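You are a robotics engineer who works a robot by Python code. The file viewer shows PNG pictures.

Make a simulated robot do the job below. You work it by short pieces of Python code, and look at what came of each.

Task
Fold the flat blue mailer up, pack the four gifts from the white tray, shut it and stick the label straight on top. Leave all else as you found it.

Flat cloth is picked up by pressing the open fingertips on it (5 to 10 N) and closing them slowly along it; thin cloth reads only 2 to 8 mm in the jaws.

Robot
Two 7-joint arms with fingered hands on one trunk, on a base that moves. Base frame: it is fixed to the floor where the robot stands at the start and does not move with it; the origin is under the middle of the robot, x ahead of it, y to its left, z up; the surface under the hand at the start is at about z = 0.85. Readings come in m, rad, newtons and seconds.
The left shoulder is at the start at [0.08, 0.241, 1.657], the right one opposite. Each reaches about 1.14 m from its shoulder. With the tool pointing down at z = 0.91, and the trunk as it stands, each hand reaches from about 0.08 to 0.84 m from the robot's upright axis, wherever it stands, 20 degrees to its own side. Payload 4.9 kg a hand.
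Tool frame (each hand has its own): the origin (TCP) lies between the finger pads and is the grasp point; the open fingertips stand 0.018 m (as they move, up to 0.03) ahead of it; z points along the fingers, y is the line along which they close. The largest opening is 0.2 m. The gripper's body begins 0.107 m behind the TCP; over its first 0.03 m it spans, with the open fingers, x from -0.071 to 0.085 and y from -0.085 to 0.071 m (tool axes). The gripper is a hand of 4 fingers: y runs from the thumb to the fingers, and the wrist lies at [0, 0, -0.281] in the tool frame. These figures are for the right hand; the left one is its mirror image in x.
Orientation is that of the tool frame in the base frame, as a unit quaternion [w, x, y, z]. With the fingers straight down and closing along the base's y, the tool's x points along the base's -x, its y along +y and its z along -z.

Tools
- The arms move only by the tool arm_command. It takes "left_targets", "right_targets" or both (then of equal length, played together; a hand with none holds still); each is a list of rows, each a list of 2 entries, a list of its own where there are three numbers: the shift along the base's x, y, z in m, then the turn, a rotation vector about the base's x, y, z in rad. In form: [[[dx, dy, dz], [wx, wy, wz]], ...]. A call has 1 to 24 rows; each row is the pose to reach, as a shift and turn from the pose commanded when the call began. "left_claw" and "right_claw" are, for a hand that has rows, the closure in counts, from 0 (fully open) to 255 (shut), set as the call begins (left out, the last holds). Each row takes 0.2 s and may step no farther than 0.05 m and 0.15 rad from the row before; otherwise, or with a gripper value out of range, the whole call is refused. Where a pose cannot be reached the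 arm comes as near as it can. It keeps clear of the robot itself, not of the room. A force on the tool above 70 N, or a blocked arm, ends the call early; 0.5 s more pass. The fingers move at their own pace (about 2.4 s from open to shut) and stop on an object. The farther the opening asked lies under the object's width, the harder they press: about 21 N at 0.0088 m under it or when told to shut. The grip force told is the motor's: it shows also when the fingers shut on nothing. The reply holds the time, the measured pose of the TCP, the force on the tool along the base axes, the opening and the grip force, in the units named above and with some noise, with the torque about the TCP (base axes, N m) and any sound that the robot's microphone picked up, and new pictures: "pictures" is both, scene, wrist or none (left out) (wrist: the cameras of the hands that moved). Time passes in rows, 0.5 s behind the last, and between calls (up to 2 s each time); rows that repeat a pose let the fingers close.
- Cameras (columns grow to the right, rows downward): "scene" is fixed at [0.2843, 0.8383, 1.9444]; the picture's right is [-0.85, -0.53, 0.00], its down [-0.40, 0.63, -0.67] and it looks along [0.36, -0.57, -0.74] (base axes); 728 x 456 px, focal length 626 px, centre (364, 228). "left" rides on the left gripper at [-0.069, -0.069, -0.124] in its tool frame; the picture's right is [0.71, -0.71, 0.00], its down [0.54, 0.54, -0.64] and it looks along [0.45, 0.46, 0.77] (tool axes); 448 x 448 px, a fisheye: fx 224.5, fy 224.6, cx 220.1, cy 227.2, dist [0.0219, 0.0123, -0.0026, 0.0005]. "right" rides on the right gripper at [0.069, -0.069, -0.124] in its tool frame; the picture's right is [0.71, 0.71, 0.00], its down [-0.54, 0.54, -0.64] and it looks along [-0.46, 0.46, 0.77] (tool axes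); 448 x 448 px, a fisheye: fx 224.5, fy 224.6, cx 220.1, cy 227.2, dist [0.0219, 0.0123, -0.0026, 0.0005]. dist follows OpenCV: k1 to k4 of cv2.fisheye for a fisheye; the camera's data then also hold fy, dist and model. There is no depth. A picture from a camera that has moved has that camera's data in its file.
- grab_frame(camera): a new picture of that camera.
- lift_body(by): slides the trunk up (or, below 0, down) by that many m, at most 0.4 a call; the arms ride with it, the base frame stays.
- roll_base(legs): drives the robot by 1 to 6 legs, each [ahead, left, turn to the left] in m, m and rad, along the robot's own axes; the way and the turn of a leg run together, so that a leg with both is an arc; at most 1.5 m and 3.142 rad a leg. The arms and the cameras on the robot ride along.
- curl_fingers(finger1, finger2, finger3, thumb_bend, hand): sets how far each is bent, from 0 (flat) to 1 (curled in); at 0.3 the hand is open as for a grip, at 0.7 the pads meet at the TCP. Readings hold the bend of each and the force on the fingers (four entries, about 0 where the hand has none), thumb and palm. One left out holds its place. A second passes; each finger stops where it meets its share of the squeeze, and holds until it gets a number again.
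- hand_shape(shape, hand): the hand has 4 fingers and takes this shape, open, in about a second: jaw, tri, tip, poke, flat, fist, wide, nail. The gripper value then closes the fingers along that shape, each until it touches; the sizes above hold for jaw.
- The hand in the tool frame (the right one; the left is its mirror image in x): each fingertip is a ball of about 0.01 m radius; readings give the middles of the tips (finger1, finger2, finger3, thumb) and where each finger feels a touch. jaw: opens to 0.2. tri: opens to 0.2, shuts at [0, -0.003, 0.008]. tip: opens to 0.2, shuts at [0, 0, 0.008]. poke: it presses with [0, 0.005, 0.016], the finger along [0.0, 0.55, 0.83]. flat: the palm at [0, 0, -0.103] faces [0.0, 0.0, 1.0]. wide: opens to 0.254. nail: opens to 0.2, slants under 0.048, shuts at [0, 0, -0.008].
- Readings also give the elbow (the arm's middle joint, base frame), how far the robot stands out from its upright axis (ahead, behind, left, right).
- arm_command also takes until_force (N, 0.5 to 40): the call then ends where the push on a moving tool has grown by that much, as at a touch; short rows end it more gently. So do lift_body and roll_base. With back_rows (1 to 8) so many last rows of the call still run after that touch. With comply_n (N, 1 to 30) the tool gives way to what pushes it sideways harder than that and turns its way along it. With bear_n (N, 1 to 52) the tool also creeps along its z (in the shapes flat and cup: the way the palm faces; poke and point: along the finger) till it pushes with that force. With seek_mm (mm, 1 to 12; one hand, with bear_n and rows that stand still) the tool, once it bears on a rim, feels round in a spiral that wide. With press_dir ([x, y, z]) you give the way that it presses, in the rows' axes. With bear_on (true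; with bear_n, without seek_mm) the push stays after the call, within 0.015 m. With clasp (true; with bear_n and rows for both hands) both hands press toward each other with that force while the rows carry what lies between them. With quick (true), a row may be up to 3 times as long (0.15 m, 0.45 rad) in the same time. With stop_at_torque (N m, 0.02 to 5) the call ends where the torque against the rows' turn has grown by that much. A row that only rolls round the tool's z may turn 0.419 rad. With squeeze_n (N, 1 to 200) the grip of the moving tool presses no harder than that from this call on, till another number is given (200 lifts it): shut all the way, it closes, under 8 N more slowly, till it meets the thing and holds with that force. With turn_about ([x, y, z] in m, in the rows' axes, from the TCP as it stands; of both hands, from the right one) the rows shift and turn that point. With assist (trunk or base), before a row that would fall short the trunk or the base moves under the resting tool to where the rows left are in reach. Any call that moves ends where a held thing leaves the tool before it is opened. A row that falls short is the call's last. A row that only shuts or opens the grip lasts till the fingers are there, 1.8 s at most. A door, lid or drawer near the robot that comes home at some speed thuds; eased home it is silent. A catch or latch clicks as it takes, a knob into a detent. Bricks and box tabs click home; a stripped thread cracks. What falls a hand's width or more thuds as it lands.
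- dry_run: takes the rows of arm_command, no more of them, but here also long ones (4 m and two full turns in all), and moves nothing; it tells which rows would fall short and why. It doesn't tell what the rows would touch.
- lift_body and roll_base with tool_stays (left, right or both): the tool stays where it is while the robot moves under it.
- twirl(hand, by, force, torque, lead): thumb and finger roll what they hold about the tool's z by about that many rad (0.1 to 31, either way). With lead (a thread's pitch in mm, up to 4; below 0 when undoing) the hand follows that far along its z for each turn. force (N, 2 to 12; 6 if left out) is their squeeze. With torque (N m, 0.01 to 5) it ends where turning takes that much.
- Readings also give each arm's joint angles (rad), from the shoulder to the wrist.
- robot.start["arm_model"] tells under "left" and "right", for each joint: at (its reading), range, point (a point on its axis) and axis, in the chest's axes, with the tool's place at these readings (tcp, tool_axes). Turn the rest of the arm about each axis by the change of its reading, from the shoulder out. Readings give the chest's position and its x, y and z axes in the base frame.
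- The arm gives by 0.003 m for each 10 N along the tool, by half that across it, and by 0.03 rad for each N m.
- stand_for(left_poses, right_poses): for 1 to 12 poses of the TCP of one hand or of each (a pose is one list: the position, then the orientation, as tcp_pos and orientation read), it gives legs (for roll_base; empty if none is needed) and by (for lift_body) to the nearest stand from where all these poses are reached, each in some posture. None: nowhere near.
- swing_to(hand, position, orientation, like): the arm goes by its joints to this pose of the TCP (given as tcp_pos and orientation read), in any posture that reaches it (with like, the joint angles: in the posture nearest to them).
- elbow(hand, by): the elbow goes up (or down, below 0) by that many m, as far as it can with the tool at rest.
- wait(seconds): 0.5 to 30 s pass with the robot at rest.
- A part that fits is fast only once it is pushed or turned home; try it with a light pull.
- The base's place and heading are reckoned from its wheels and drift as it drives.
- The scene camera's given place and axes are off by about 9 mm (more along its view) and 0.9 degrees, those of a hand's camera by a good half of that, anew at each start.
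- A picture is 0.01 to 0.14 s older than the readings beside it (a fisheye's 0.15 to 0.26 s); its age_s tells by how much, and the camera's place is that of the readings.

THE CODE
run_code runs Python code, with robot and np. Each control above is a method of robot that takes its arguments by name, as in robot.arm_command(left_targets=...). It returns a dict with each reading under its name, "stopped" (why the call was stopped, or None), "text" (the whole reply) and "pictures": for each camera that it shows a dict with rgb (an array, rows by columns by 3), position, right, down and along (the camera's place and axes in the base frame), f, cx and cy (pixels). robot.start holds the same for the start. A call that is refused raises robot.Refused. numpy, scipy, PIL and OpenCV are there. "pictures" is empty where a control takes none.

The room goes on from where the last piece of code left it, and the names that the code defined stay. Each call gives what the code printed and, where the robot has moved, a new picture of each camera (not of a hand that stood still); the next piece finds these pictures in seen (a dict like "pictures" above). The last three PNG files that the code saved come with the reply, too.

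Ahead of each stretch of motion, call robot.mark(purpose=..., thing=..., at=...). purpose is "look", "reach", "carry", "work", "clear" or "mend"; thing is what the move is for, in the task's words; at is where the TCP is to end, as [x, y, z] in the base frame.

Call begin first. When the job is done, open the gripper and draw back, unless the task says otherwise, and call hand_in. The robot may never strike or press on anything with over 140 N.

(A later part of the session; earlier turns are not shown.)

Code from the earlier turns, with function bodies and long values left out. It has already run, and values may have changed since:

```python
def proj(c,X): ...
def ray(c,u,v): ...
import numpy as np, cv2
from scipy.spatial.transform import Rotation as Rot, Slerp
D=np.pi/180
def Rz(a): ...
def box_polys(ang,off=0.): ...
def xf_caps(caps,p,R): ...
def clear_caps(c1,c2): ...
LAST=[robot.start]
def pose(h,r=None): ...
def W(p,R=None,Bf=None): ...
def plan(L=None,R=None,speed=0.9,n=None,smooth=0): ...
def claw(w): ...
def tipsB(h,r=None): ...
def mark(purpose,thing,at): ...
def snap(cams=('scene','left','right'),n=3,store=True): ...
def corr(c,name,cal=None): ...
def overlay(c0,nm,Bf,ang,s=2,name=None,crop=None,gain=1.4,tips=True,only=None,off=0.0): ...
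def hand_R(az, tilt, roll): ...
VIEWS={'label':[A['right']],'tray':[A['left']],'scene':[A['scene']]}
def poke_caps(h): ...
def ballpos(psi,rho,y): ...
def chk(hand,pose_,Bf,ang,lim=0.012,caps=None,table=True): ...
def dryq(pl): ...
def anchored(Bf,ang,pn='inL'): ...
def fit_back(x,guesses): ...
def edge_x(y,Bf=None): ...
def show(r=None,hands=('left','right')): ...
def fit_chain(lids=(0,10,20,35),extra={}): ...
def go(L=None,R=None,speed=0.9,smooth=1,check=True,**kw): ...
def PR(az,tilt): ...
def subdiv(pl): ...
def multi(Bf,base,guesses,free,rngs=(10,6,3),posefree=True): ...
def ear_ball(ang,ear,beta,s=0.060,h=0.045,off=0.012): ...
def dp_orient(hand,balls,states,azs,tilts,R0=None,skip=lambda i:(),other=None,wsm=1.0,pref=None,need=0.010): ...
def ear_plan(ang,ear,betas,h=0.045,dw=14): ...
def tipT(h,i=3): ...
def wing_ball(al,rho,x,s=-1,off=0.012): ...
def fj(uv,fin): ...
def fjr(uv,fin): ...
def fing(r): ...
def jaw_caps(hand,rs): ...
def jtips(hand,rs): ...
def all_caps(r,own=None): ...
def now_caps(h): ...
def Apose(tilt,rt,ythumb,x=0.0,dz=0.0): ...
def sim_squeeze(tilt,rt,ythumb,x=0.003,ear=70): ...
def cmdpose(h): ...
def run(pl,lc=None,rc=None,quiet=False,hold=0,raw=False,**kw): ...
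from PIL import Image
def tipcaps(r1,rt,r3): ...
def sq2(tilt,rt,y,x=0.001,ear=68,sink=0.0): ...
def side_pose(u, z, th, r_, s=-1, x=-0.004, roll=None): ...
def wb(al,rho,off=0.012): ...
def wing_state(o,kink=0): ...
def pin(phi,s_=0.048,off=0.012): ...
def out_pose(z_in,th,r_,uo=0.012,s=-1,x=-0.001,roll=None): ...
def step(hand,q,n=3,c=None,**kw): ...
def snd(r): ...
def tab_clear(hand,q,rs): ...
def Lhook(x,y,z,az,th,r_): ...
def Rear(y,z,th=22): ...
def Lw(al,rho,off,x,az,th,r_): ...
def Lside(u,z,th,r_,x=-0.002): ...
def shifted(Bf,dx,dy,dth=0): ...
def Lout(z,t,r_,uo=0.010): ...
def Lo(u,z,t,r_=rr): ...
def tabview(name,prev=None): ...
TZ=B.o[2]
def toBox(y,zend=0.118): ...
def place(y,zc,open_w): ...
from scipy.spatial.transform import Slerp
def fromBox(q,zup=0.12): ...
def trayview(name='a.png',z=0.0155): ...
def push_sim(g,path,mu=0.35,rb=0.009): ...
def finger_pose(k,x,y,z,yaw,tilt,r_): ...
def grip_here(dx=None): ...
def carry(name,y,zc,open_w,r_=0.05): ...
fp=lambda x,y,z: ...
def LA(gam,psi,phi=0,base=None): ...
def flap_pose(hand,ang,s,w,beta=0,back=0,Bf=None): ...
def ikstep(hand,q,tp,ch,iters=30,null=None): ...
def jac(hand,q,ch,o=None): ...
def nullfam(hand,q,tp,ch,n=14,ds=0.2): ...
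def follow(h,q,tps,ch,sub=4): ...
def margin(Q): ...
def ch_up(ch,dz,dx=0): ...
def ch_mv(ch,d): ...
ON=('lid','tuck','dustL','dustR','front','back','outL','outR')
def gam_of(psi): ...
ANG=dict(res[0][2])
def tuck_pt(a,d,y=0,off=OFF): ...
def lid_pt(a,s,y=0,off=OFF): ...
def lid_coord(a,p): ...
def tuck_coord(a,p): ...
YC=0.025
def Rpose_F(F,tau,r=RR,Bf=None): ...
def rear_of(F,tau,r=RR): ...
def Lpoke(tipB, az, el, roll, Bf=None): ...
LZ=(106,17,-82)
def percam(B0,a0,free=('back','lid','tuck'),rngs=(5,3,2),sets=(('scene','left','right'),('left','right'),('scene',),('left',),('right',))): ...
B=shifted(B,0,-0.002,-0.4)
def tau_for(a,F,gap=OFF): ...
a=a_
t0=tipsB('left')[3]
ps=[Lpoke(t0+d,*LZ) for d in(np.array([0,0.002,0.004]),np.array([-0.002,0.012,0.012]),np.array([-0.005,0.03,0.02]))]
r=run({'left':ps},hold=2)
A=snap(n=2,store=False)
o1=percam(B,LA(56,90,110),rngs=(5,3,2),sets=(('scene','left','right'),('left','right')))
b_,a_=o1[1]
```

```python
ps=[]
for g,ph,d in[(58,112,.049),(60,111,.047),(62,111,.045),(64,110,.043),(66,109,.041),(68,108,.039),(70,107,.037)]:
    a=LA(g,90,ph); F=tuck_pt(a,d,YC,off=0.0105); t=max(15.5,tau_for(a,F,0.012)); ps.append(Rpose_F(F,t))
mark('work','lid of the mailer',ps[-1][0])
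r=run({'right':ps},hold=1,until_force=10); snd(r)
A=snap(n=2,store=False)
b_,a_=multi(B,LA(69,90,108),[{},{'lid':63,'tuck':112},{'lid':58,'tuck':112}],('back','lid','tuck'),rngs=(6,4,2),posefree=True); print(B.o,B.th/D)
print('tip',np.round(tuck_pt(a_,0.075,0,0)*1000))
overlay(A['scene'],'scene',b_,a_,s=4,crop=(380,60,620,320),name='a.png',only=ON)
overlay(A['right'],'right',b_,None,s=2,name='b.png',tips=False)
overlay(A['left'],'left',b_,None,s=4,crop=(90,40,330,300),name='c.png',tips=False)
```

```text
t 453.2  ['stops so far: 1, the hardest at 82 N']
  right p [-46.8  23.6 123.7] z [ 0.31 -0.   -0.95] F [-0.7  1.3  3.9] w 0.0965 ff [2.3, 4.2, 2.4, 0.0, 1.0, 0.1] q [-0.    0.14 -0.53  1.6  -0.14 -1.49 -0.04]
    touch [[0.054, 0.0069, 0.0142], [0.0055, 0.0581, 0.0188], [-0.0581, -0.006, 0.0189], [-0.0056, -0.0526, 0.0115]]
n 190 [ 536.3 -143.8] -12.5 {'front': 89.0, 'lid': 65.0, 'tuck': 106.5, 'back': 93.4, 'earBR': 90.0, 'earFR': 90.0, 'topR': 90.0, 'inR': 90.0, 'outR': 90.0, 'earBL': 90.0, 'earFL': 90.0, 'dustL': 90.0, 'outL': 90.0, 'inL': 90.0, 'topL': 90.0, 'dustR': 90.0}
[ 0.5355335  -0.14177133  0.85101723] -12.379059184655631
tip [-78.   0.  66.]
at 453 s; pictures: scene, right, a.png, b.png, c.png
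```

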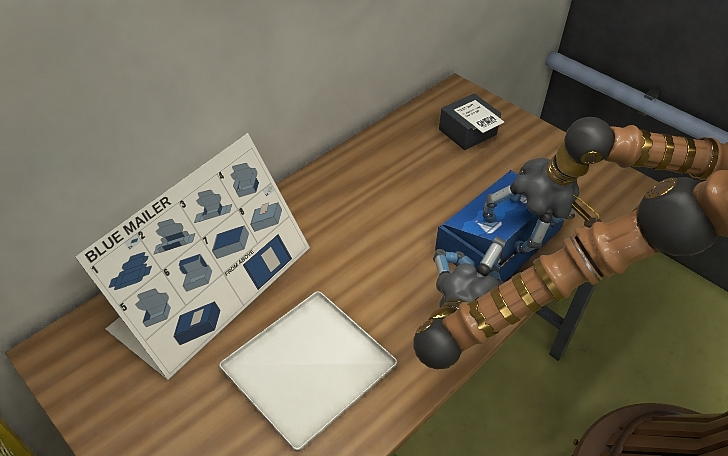

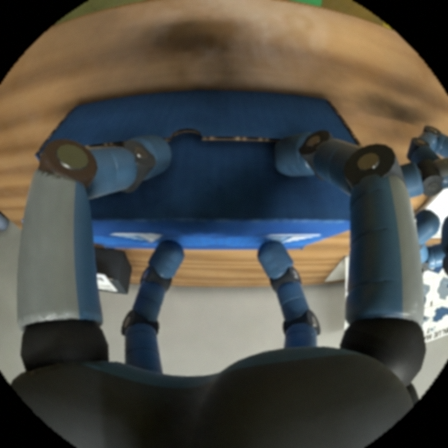

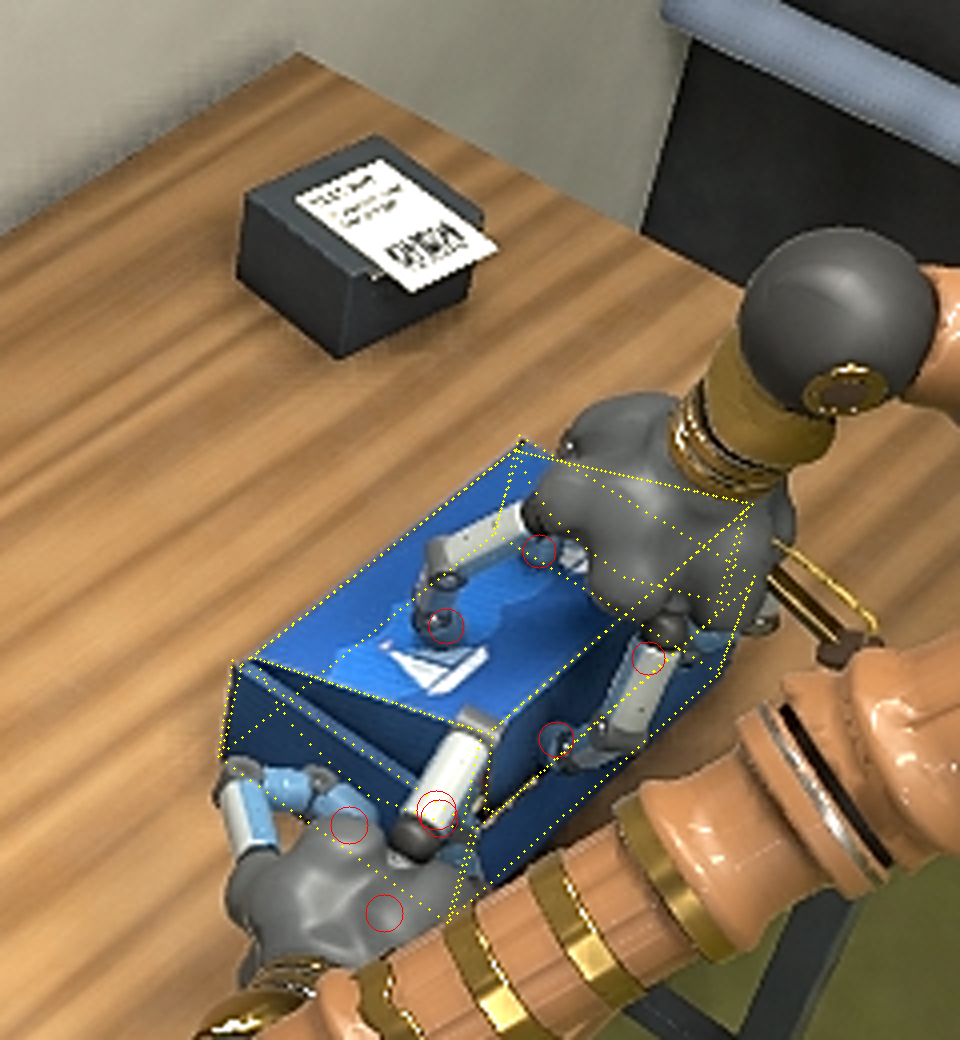

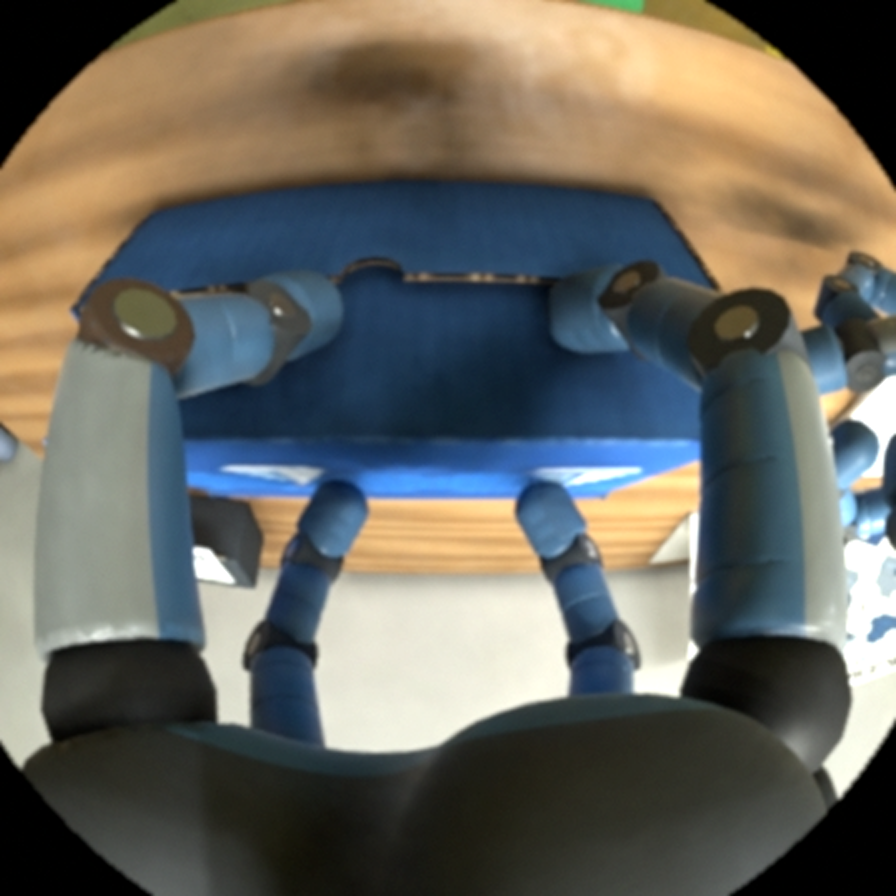

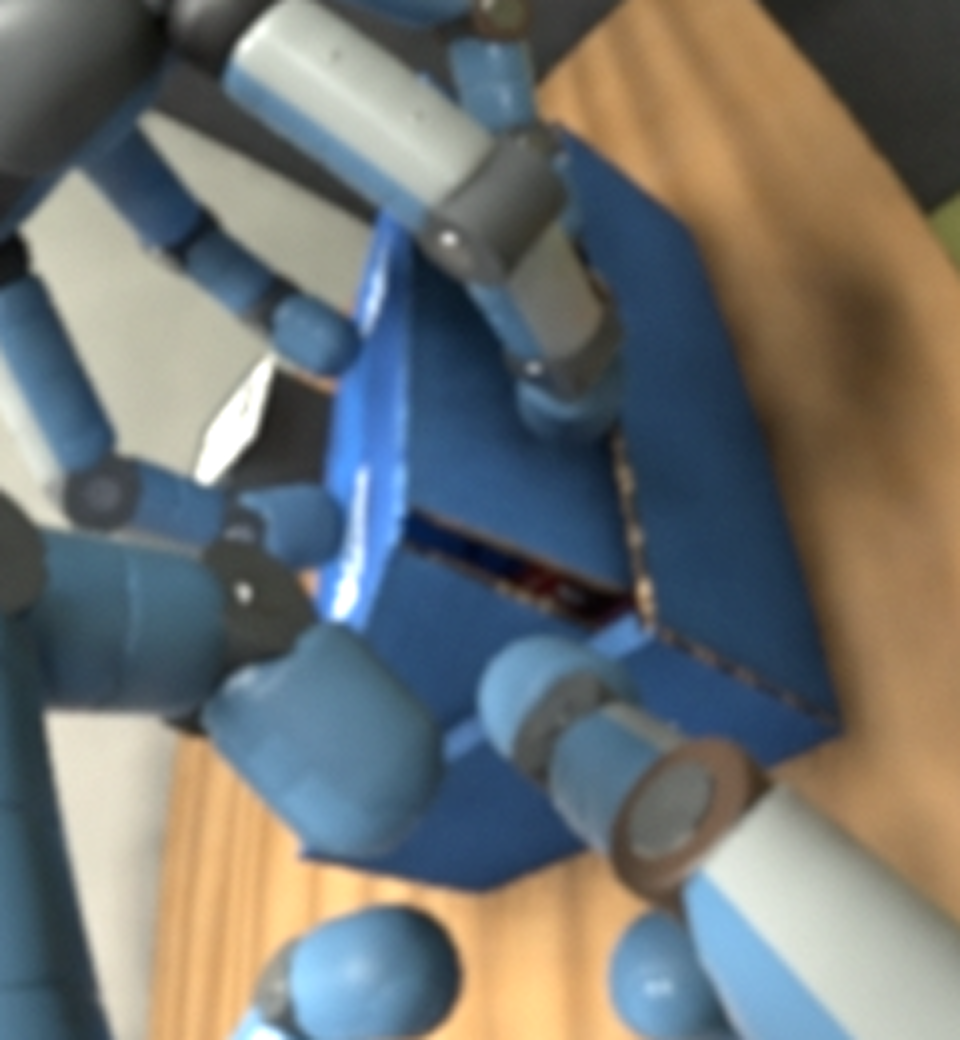

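```python
ANG.update(back=92.5)
tb=tipsB('right'); Rm_=tb[[1,2]].mean(0); a=LA(68.4,90,107); s_,gap=lid_coord(a,Rm_); print(Rm_,s_,gap)
def Rpose_rear(P,tau,r,Bf=None):
    Rb=hand_R(180,tau,-45); return W(np.array(P)-Rb@np.array([-0.5*r,0.5*r,0.008]),Rb,Bf or B)
R2=0.075
ps=[]
for g,tau,rr in[(68.8,17.5,0.066),(69.5,17,R2),(72,16,R2),(75,15,R2),(78,14,R2),(81,13,R2),(84,12,R2),(87,11,R2),(89.5,10,R2),(92,10,R2),(94.5,10,R2),(97,10,R2)]:
    a=LA(g,90,90); q=Rpose_rear(lid_pt(a,s_,Rm_[1],off=gap),tau,rr); ps.append(q)
print(chk('right',ps[-4],B,LA(90,90,90),caps=jaw_caps('right',R2),lim=0.02))
mark('work','lid of the mailer',ps[-4][0])
r=run({'right':ps},rc=claw(2*R2-0.02),until_force=15); snd(r); print(np.round(tipsB('right')*1000,1))
A=snap(n=2,store=False)
b_,a_=multi(B,LA(90,90,90),[{},{'lid':83},{'lid':78}],('back','lid'),rngs=(6,4,2),posefree=True); print(B.o,B.th/D)
overlay(A['scene'],'scene',b_,None,s=4,crop=(380,60,620,320),name='a.png',tips=False)
overlay(A['right'],'right',b_,None,s=2,name='b.png',tips=False)
overlay(A['left'],'left',b_,None,s=4,crop=(90,40,330,300),name='c.png',tips=False)
```

```text
[-0.00525699  0.02351818  0.12911391] 0.09544087273839505 0.013504240336664171
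{'lid': (2.3, 6)}
t 456.5 stopped in row 12 (right hand): the force on the tool changed by as much as was asked; the ['stops so far: 1, the hardest at 82 N']
  right p [-71.4  25.6  90.5] z [ 0.19  0.   -0.98] F [-0.3 -0.4  1.9] w 0.1308 ff [0.0, 1.2, 1.0, 0.0, 0.0, 0.1] q [-0.02  0.16 -0.52  1.52 -0.05 -1.52 -0.04]
    touch [None, [0.0064, 0.0759, 0.0204], [-0.0774, -0.005, 0.0189], None]
[[-122.8   78.5   72.3]
 [ -19.7   79.3   92.8]
 [ -17.7  -28.    92.8]
 [-121.6  -27.8   72.1]]
n 184 [ 531.4 -142.7] -14.2 {'front': 89.0, 'lid': 90.1, 'tuck': 90.0, 'back': 91.4, 'earBR': 90.0, 'earFR': 90.0, 'topR': 90.0, 'inR': 90.0, 'outR': 90.0, 'earBL': 90.0, 'earFL': 90.0, 'dustL': 90.0, 'outL': 90.0, 'inL': 90.0, 'topL': 90.0, 'dustR': 90.0}
[ 0.5355335  -0.14177133  0.85101723] -12.379059184655631
at 456 s; pictures: scene, right, a.png, b.png, c.png
```

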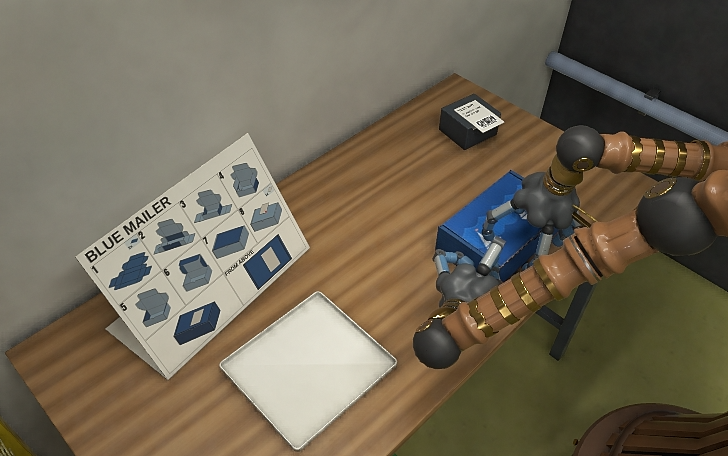

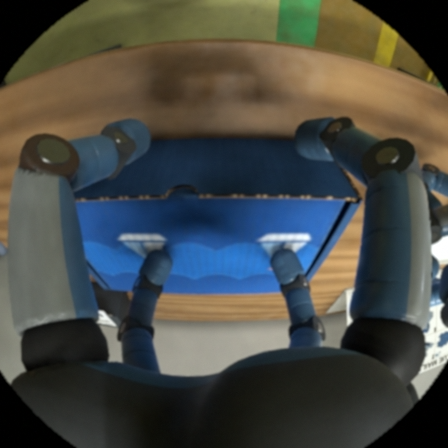

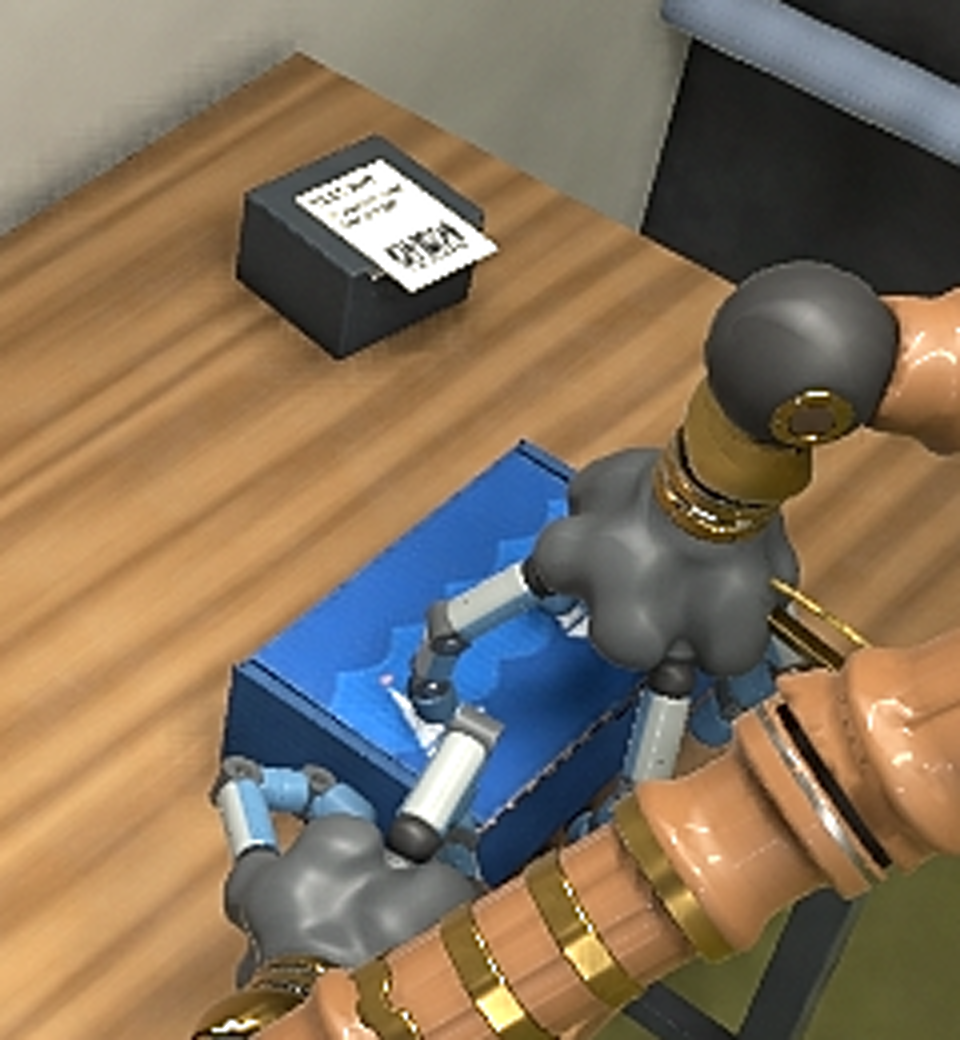

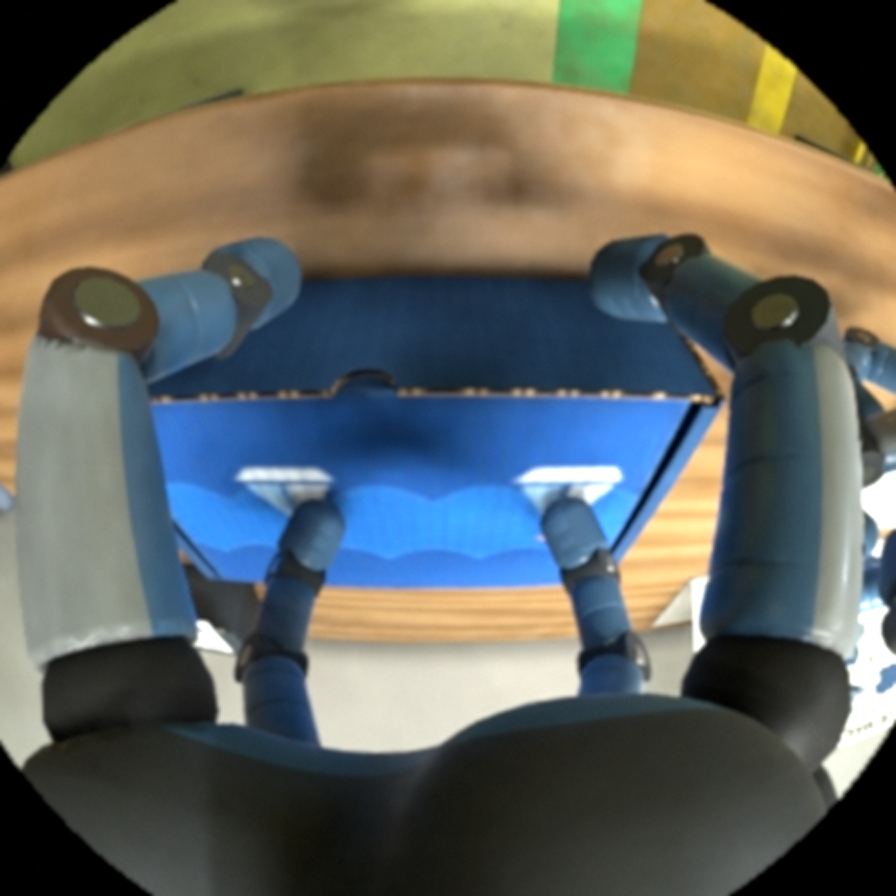

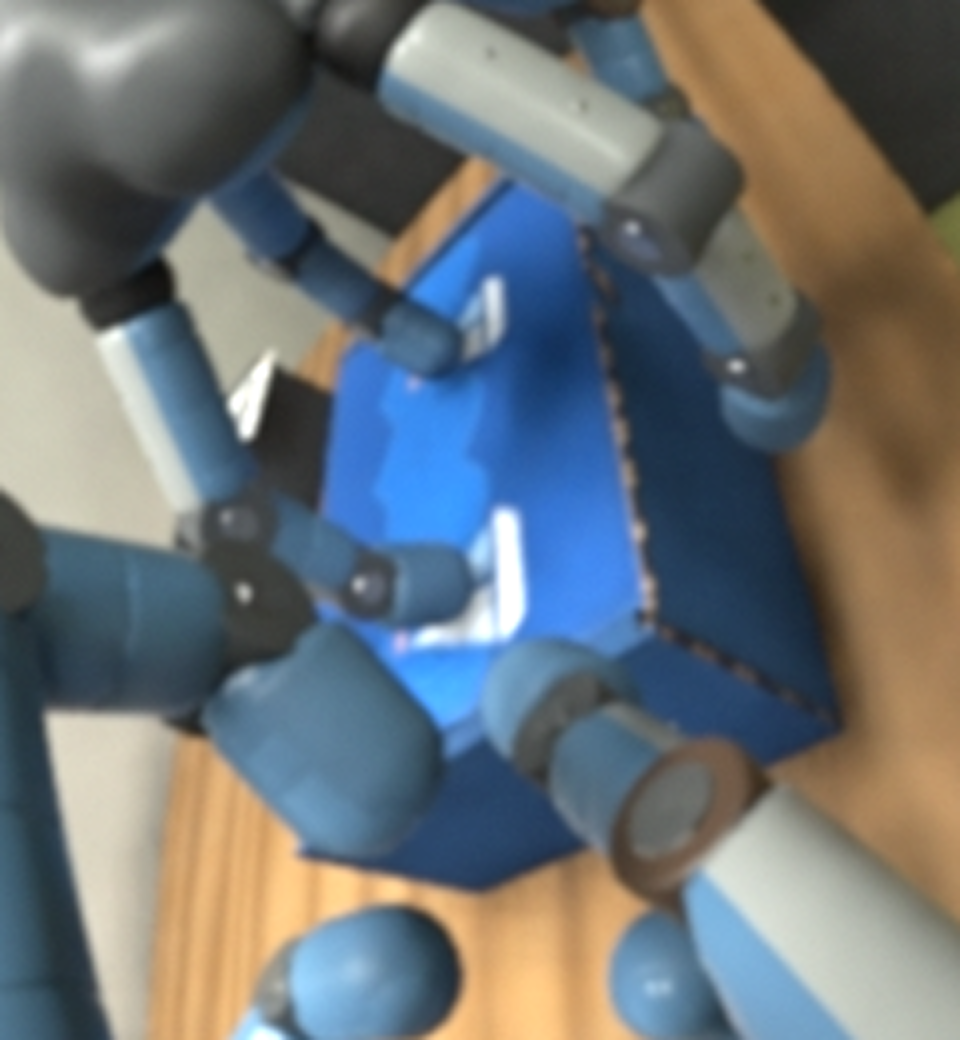

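```python
A=snap(cams=('scene',),n=6,store=False)
overlay(A['scene'],'scene',B,None,s=12,crop=(432,88,512,158),name='a.png',tips=False,gain=1.2)
overlay(VIEWS['label2']['right'],'right',B,None,s=8,crop=(25,10,155,130),name='b.png',tips=False,gain=1.3)
overlay(A['scene'],'scene',B,None,s=4,crop=(65,125,325,385),name='c.png',tips=False,gain=1.2)
print({k:(list(v.keys()) if isinstance(v,dict) else type(v)) for k,v in VIEWS.items()})
```

```text
{'label': <class 'list'>, 'tray': <class 'list'>, 'scene': <class 'list'>, 'label2': ['scene', 'left', 'right'], 'label3': ['scene', 'left', 'right']}
at 456 s; pictures: a.png, b.png, c.png
```

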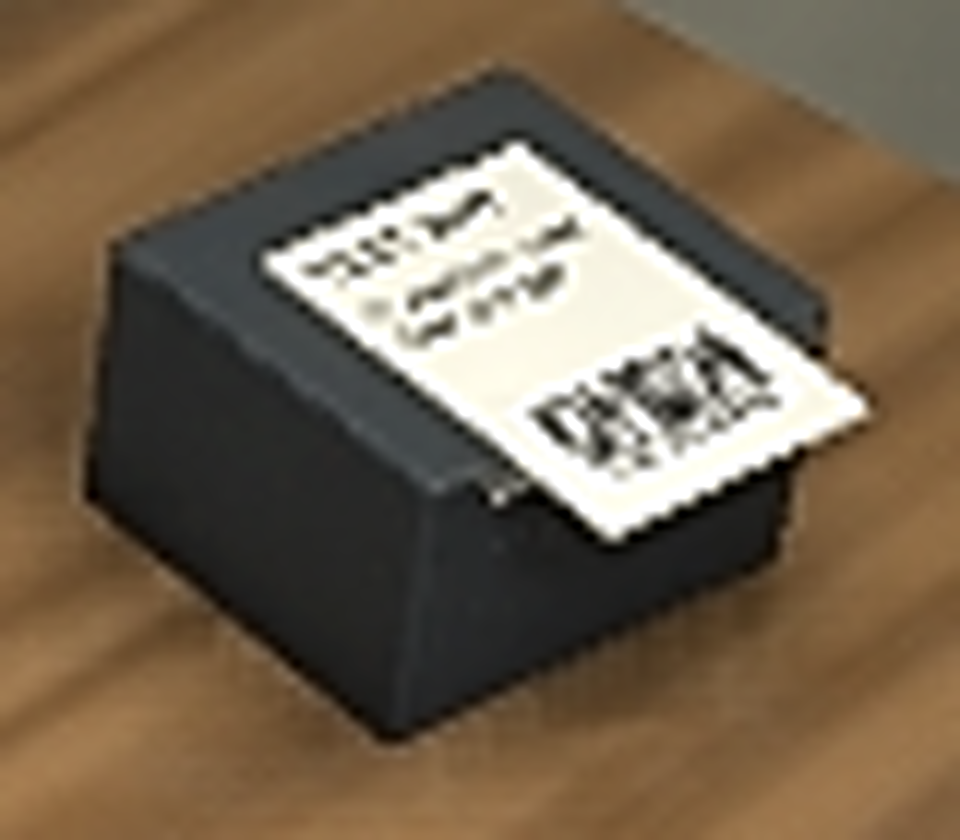

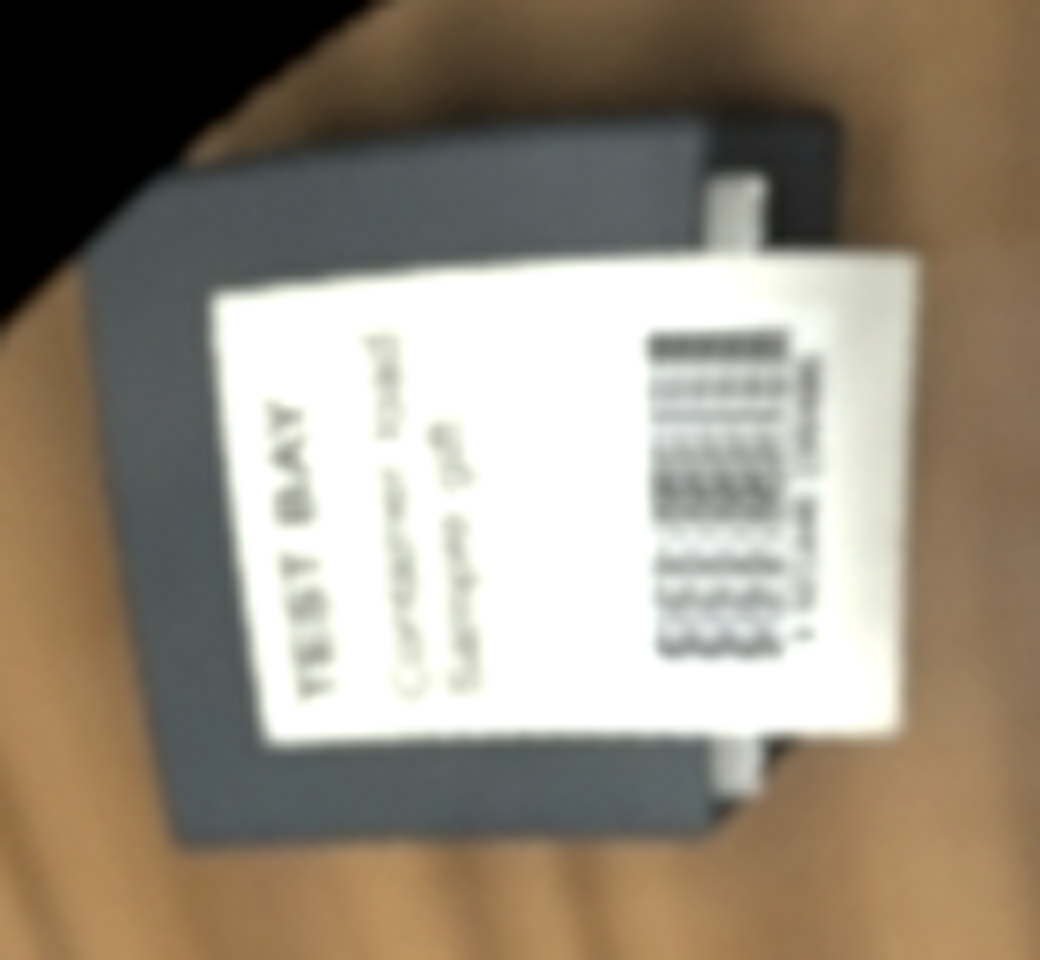

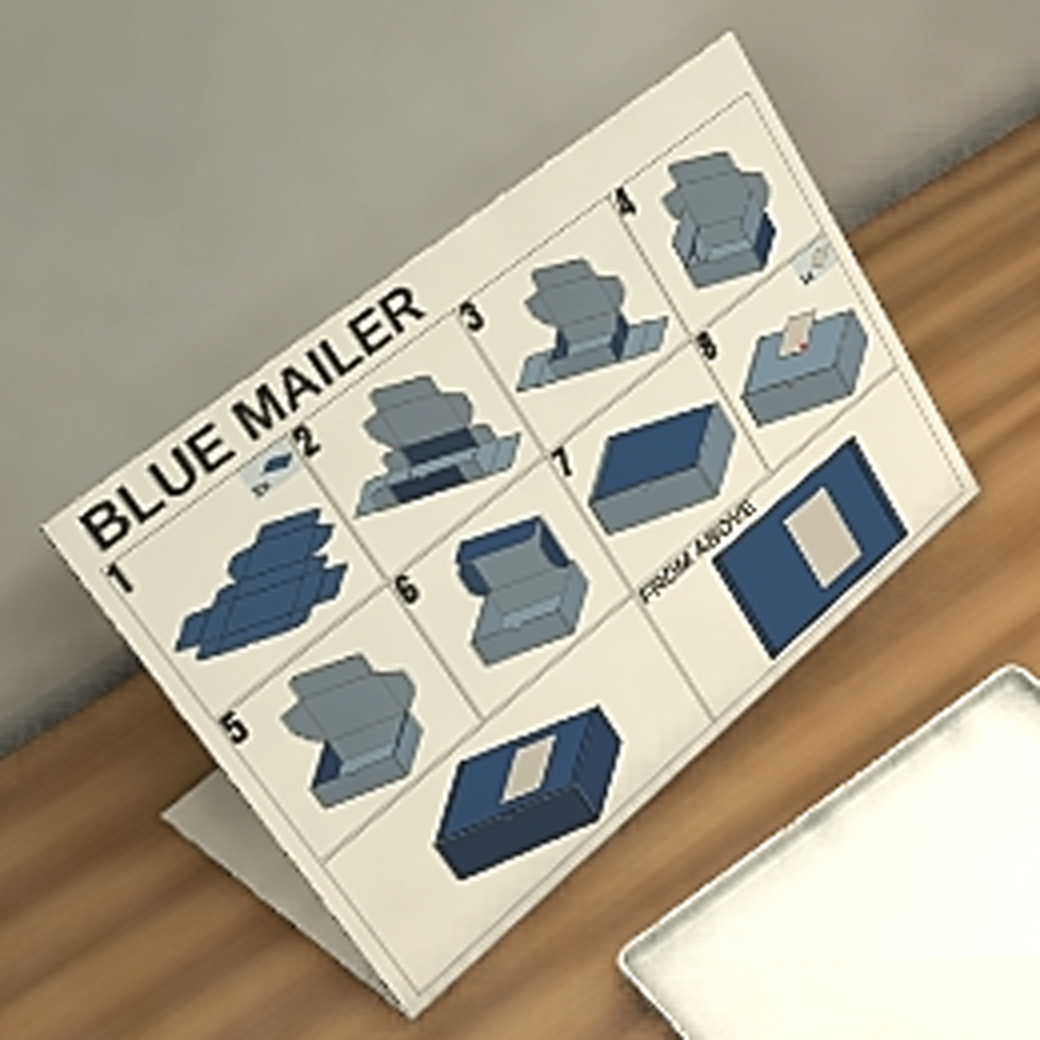

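```python
def tri(obs):
    M=np.zeros((3,3)); v=np.zeros(3)
    for c,(u,w) in obs:
        d=ray(c,u,w); d=d/np.linalg.norm(d); P=np.eye(3)-np.outer(d,d); M+=P; v+=P@c['position']
    X=np.linalg.solve(M,v); return X,[np.round(np.linalg.norm(proj(c,X)-uv),1) for c,uv in obs]
cs=corr(A['scene'],'scene'); cr=corr(VIEWS['label2']['right'],'right')
us=lambda x,y:(432+(x+0.5)/12-0.5,88+(y+0.5)/12-0.5); ur=lambda x,y:(25+(x+0.5)/8-0.5,10+(y+0.5)/8-0.5)
pairs={'farL':((256,260),(268,743)),'farR':((520,138),(211,293)),'nearR':((876,410),(918,255)),'nearL':((614,544),(899,734)),
 'topNL':((428,490),(712,834)),'topFL':((112,246),(180,849)),'topNR':((828,308),(708,120)),'botNR':((778,562),(838,114))}
LP={}
for k,(s_,r_) in pairs.items():
    X,e=tri([(cs,us(*s_)),(cr,ur(*r_))]); LP[k]=X; print(k,np.round((X-[0,0,TZ])*1000,1),e)
for a,b in(('farL','farR'),('nearL','nearR'),('farL','nearL'),('farR','nearR'),('topFL','topNL'),('topNL','topNR')):
    d=LP[a]-LP[b]; print(a,b,round(np.linalg.norm(d)*1000,1),round(np.degrees(np.arctan2(d[1],d[0])),1))
# card
src=np.array([[41,523],[733,31],[980,492],[413,1019]],np.float32)/4+np.array([65,125],np.float32)-0.375
H=cv2.getPerspectiveTransform(src,np.array([[0,0],[1260,0],[1260,890],[0,890]],np.float32))
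im=cv2.warpPerspective(A['scene']['rgb'].astype(np.uint8),H,(1260,890),flags=cv2.INTER_CUBIC); Image.fromarray(im).save('a.png')
```

```text
farL [ 810.9 -430.5   74.8] [np.float64(0.4), np.float64(0.7)]
farR [ 781.  -501.8   76.3] [np.float64(0.4), np.float64(0.9)]
nearR [ 674.8 -458.5   75.1] [np.float64(0.0), np.float64(0.1)]
nearL [ 703.7 -387.7   73.2] [np.float64(0.1), np.float64(0.2)]
topNL [ 743.4 -382.1   72.4] [np.float64(0.6), np.float64(1.1)]
topFL [ 841.8 -421.2   71.7] [np.float64(0.3), np.float64(0.6)]
topNR [ 698.8 -489.4   72. ] [np.float64(0.4), np.float64(0.9)]
botNR [ 699.2 -489.7    0.7] [np.float64(0.1), np.float64(0.2)]
farL farR 77.3 67.3
nearL nearR 76.4 67.8
farL nearL 115.5 -21.8
farR nearR 114.7 -22.2
topFL topNL 105.9 -21.7
topNL topNR 116.2 67.4
at 456 s; pictures: a.png
```

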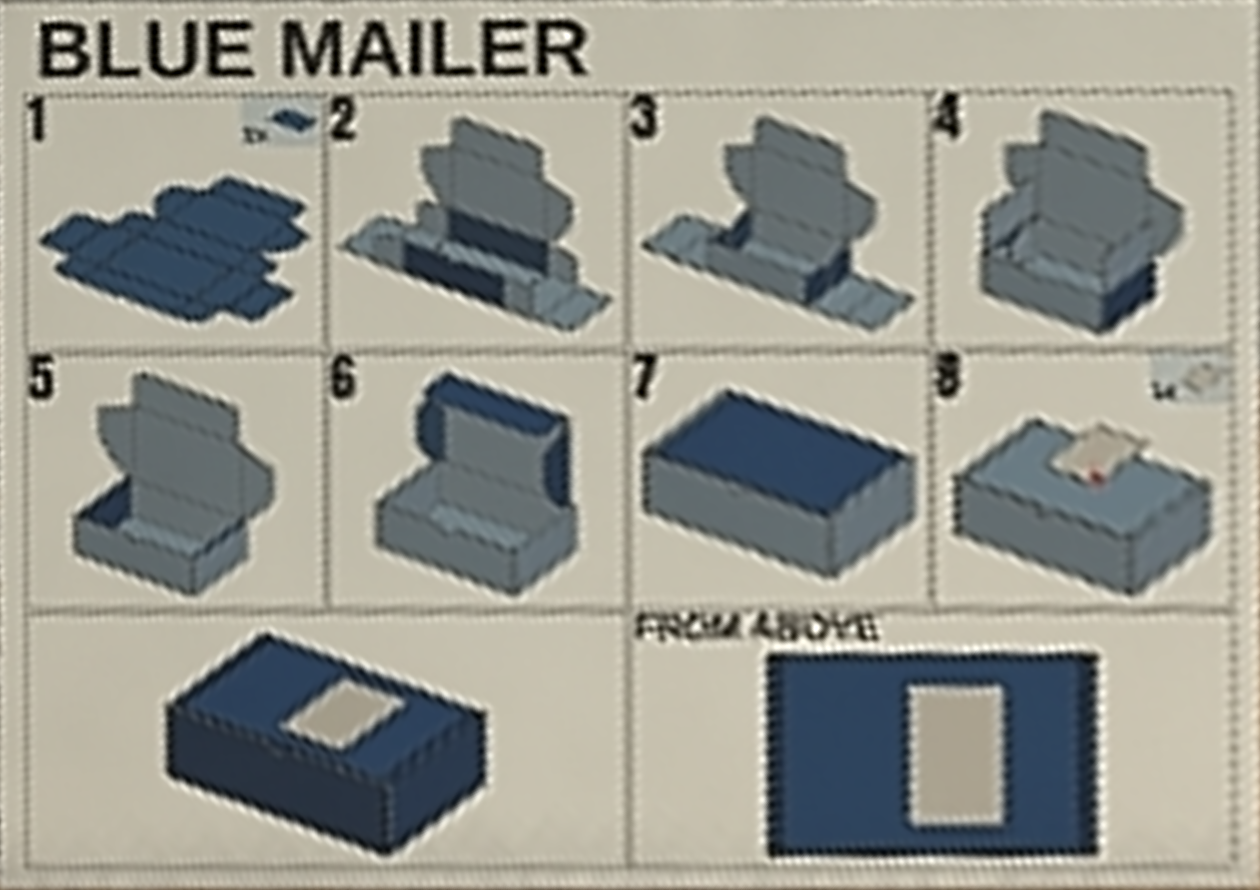

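```python
ANG.update(back=91.5,lid=89,tuck=90)
nm=(LP['nearL']+LP['nearR'])/2; fm=(LP['farL']+LP['farR'])/2; hd=np.degrees(np.arctan2(*(fm-nm)[[1,0]])); print(nm,hd,B.l(nm))
ZL=0.0748
def label_pose(inn,pitch,dz=0,yaw=None,roll=45):
    yaw=hd+8 if yaw is None else yaw
    Rw=Rz(yaw)@hand_R(180,90-pitch,roll); P=np.r_[nm[:2],TZ+ZL+dz]+inn*np.array([np.cos(hd*D),np.sin(hd*D),0])
    return (P-Rw@np.array([0,0,0.008]),Rw)
PIT=14
qG=label_pose(0.011,PIT,0.0005); qP=label_pose(-0.035,PIT,0.003)
p0,R0=pose('right'); sr=Slerp([0,1],Rot.from_matrix([R0,qP[1]])); pb=B.l(p0)
Rw_=[(B.w(pb+[0,0,0.045]),R0),(B.w(np.array([-0.05,-0.06,0.19])),sr(0.3).as_matrix()),(B.w(np.array([0.02,-0.19,0.185])),sr(0.7).as_matrix()),(B.w(np.array([0.11,-0.235,0.12])),sr(0.97).as_matrix()),qP]
plR=plan(R=Rw_,speed=0.85,smooth=1); print(len(plR['right']))
Lc=xf_caps(poke_caps('left'),*pose('left'))
for i,q_ in enumerate(plR['right']+[qG]):
    rr=0.075 if i<3 else 0.035
    print(i,np.round(B.l(q_[0])*1000),chk('right',q_,B,ANG,lim=0.025,caps=jaw_caps('right',rr)),round(clear_caps(Lc,xf_caps(jaw_caps('right',rr),*q_))[0]))
def place_pose(P,pitch,yaw,Bf=None):
    Rb=Rz(yaw)@hand_R(180,90-pitch,45); return W(np.array(P)-Rb@np.array([0,0,0.008]),Rb,Bf or B)
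qPl=place_pose([-0.045,-0.0185,0.108],30,8)
print(chk('right',qPl,B,ANG,lim=0.025,caps=jaw_caps('right',0.0125)))
dryq({'right':plR['right']+[qG,label_pose(0,PIT+4,0.06),place_pose([0.02,-0.15,0.17],24,4),qPl]})
```

```text
[ 0.68923548 -0.42310997  0.9251578 ] -21.97195786034244 [ 0.21044143 -0.24184734  0.07414057]
17
0 [-70.  21. 126.] {} 78
1 [-67.   7. 146.] {} 90
2 [-62. -12. 159.] {} 106
3 [-57. -31. 172.] {} 122
4 [-51. -51. 182.] {} 139
5 [-43. -72. 188.] {} 157
6 [-32. -94. 189.] {} 176
7 [ -20. -116.  188.] {} 194
8 [  -8. -138.  187.] {} 212
9 [   4. -160.  186.] {} 234
10 [  18. -180.  183.] {} 256
11 [  36. -196.  173.] {} 272
12 [  57. -209.  158.] {} 283
13 [  80. -220.  142.] {} 292
14 [ 105. -230.  124.] {} 303
15 [ 135. -234.  103.] {} 314
16 [ 168. -236.   80.] {} 326
17 [ 214. -243.   77.] {} 338
{'front': (6.3, 5), 'lid': (7.1, 1), 'tuck': (7.6, 5)}
DRY ['every row is in reach']
at 456 s; pictures: scene
```

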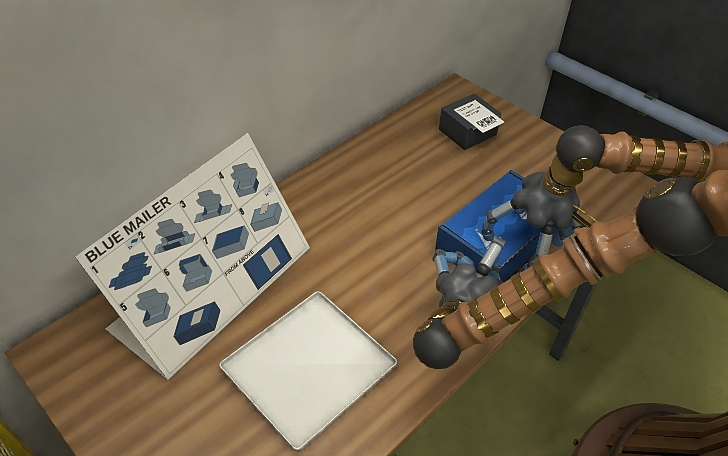

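```python
mark('reach','label',qP[0])
r=run(plR,rc=claw(0.046),hold=1)
A=snap(n=3,store=False)
def drawpts(c0,nm_,pts,s,crop,name,gain=1.3,tips=True):
    im=overlay(c0,nm_,B,None,s=s,crop=crop,gain=gain,tips=tips); c=corr(c0,nm_)
    for i in range(len(pts)):
        for X in np.linspace(pts[i],pts[(i+1)%len(pts)],14):
            u=(proj(c,X)-np.array(crop[:2])+0.5)*s-0.5
            if np.abs(u).max()<5000: cv2.circle(im,(int(round(u[0])),int(round(u[1]))),1,(255,0,255),-1)
    Image.fromarray(im).save(name)
lab=[LP[k] for k in('nearL','nearR','farR','farL')]
drawpts(A['right'],'right',lab,5,(130,90,320,280),'b.png')
b_,a_=multi(B,ANG,[{},{'lid':86}],('back','lid'),rngs=(5,3,2),posefree=True); print(B.o,B.th/D)
overlay(A['scene'],'scene',b_,a_,s=4,crop=(400,70,640,310),name='a.png',only=ON)
overlay(A['left'],'left',b_,None,s=4,crop=(90,40,330,300),name='c.png',tips=False)
```

```text
t 460.8  ['stops so far: 1, the hardest at 82 N']
  right p [ 166.5 -239.2   79. ] z [ 0.97 -0.05 -0.24] F [ 0.2 -0.2 -0.4] w 0.046 ff [0.0, 0.0, 0.0, 0.0, 0.0, 0.1] q [ 0.16  0.09 -0.13  1.03 -2.31 -0.31  0.04]
n 244 [ 535.5 -145.1] -13.2 {'front': 89.0, 'lid': 85.9, 'tuck': 90.0, 'back': 93.8, 'earBR': 90.0, 'earFR': 90.0, 'topR': 90.0, 'inR': 90.0, 'outR': 90.0, 'earBL': 90.0, 'earFL': 90.0, 'dustL': 90.0, 'outL': 90.0, 'inL': 90.0, 'topL': 90.0, 'dustR': 90.0}
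[ 0.5355335  -0.14177133  0.85101723] -12.379059184655631
at 461 s; pictures: scene, right, b.png, a.png, c.png
```

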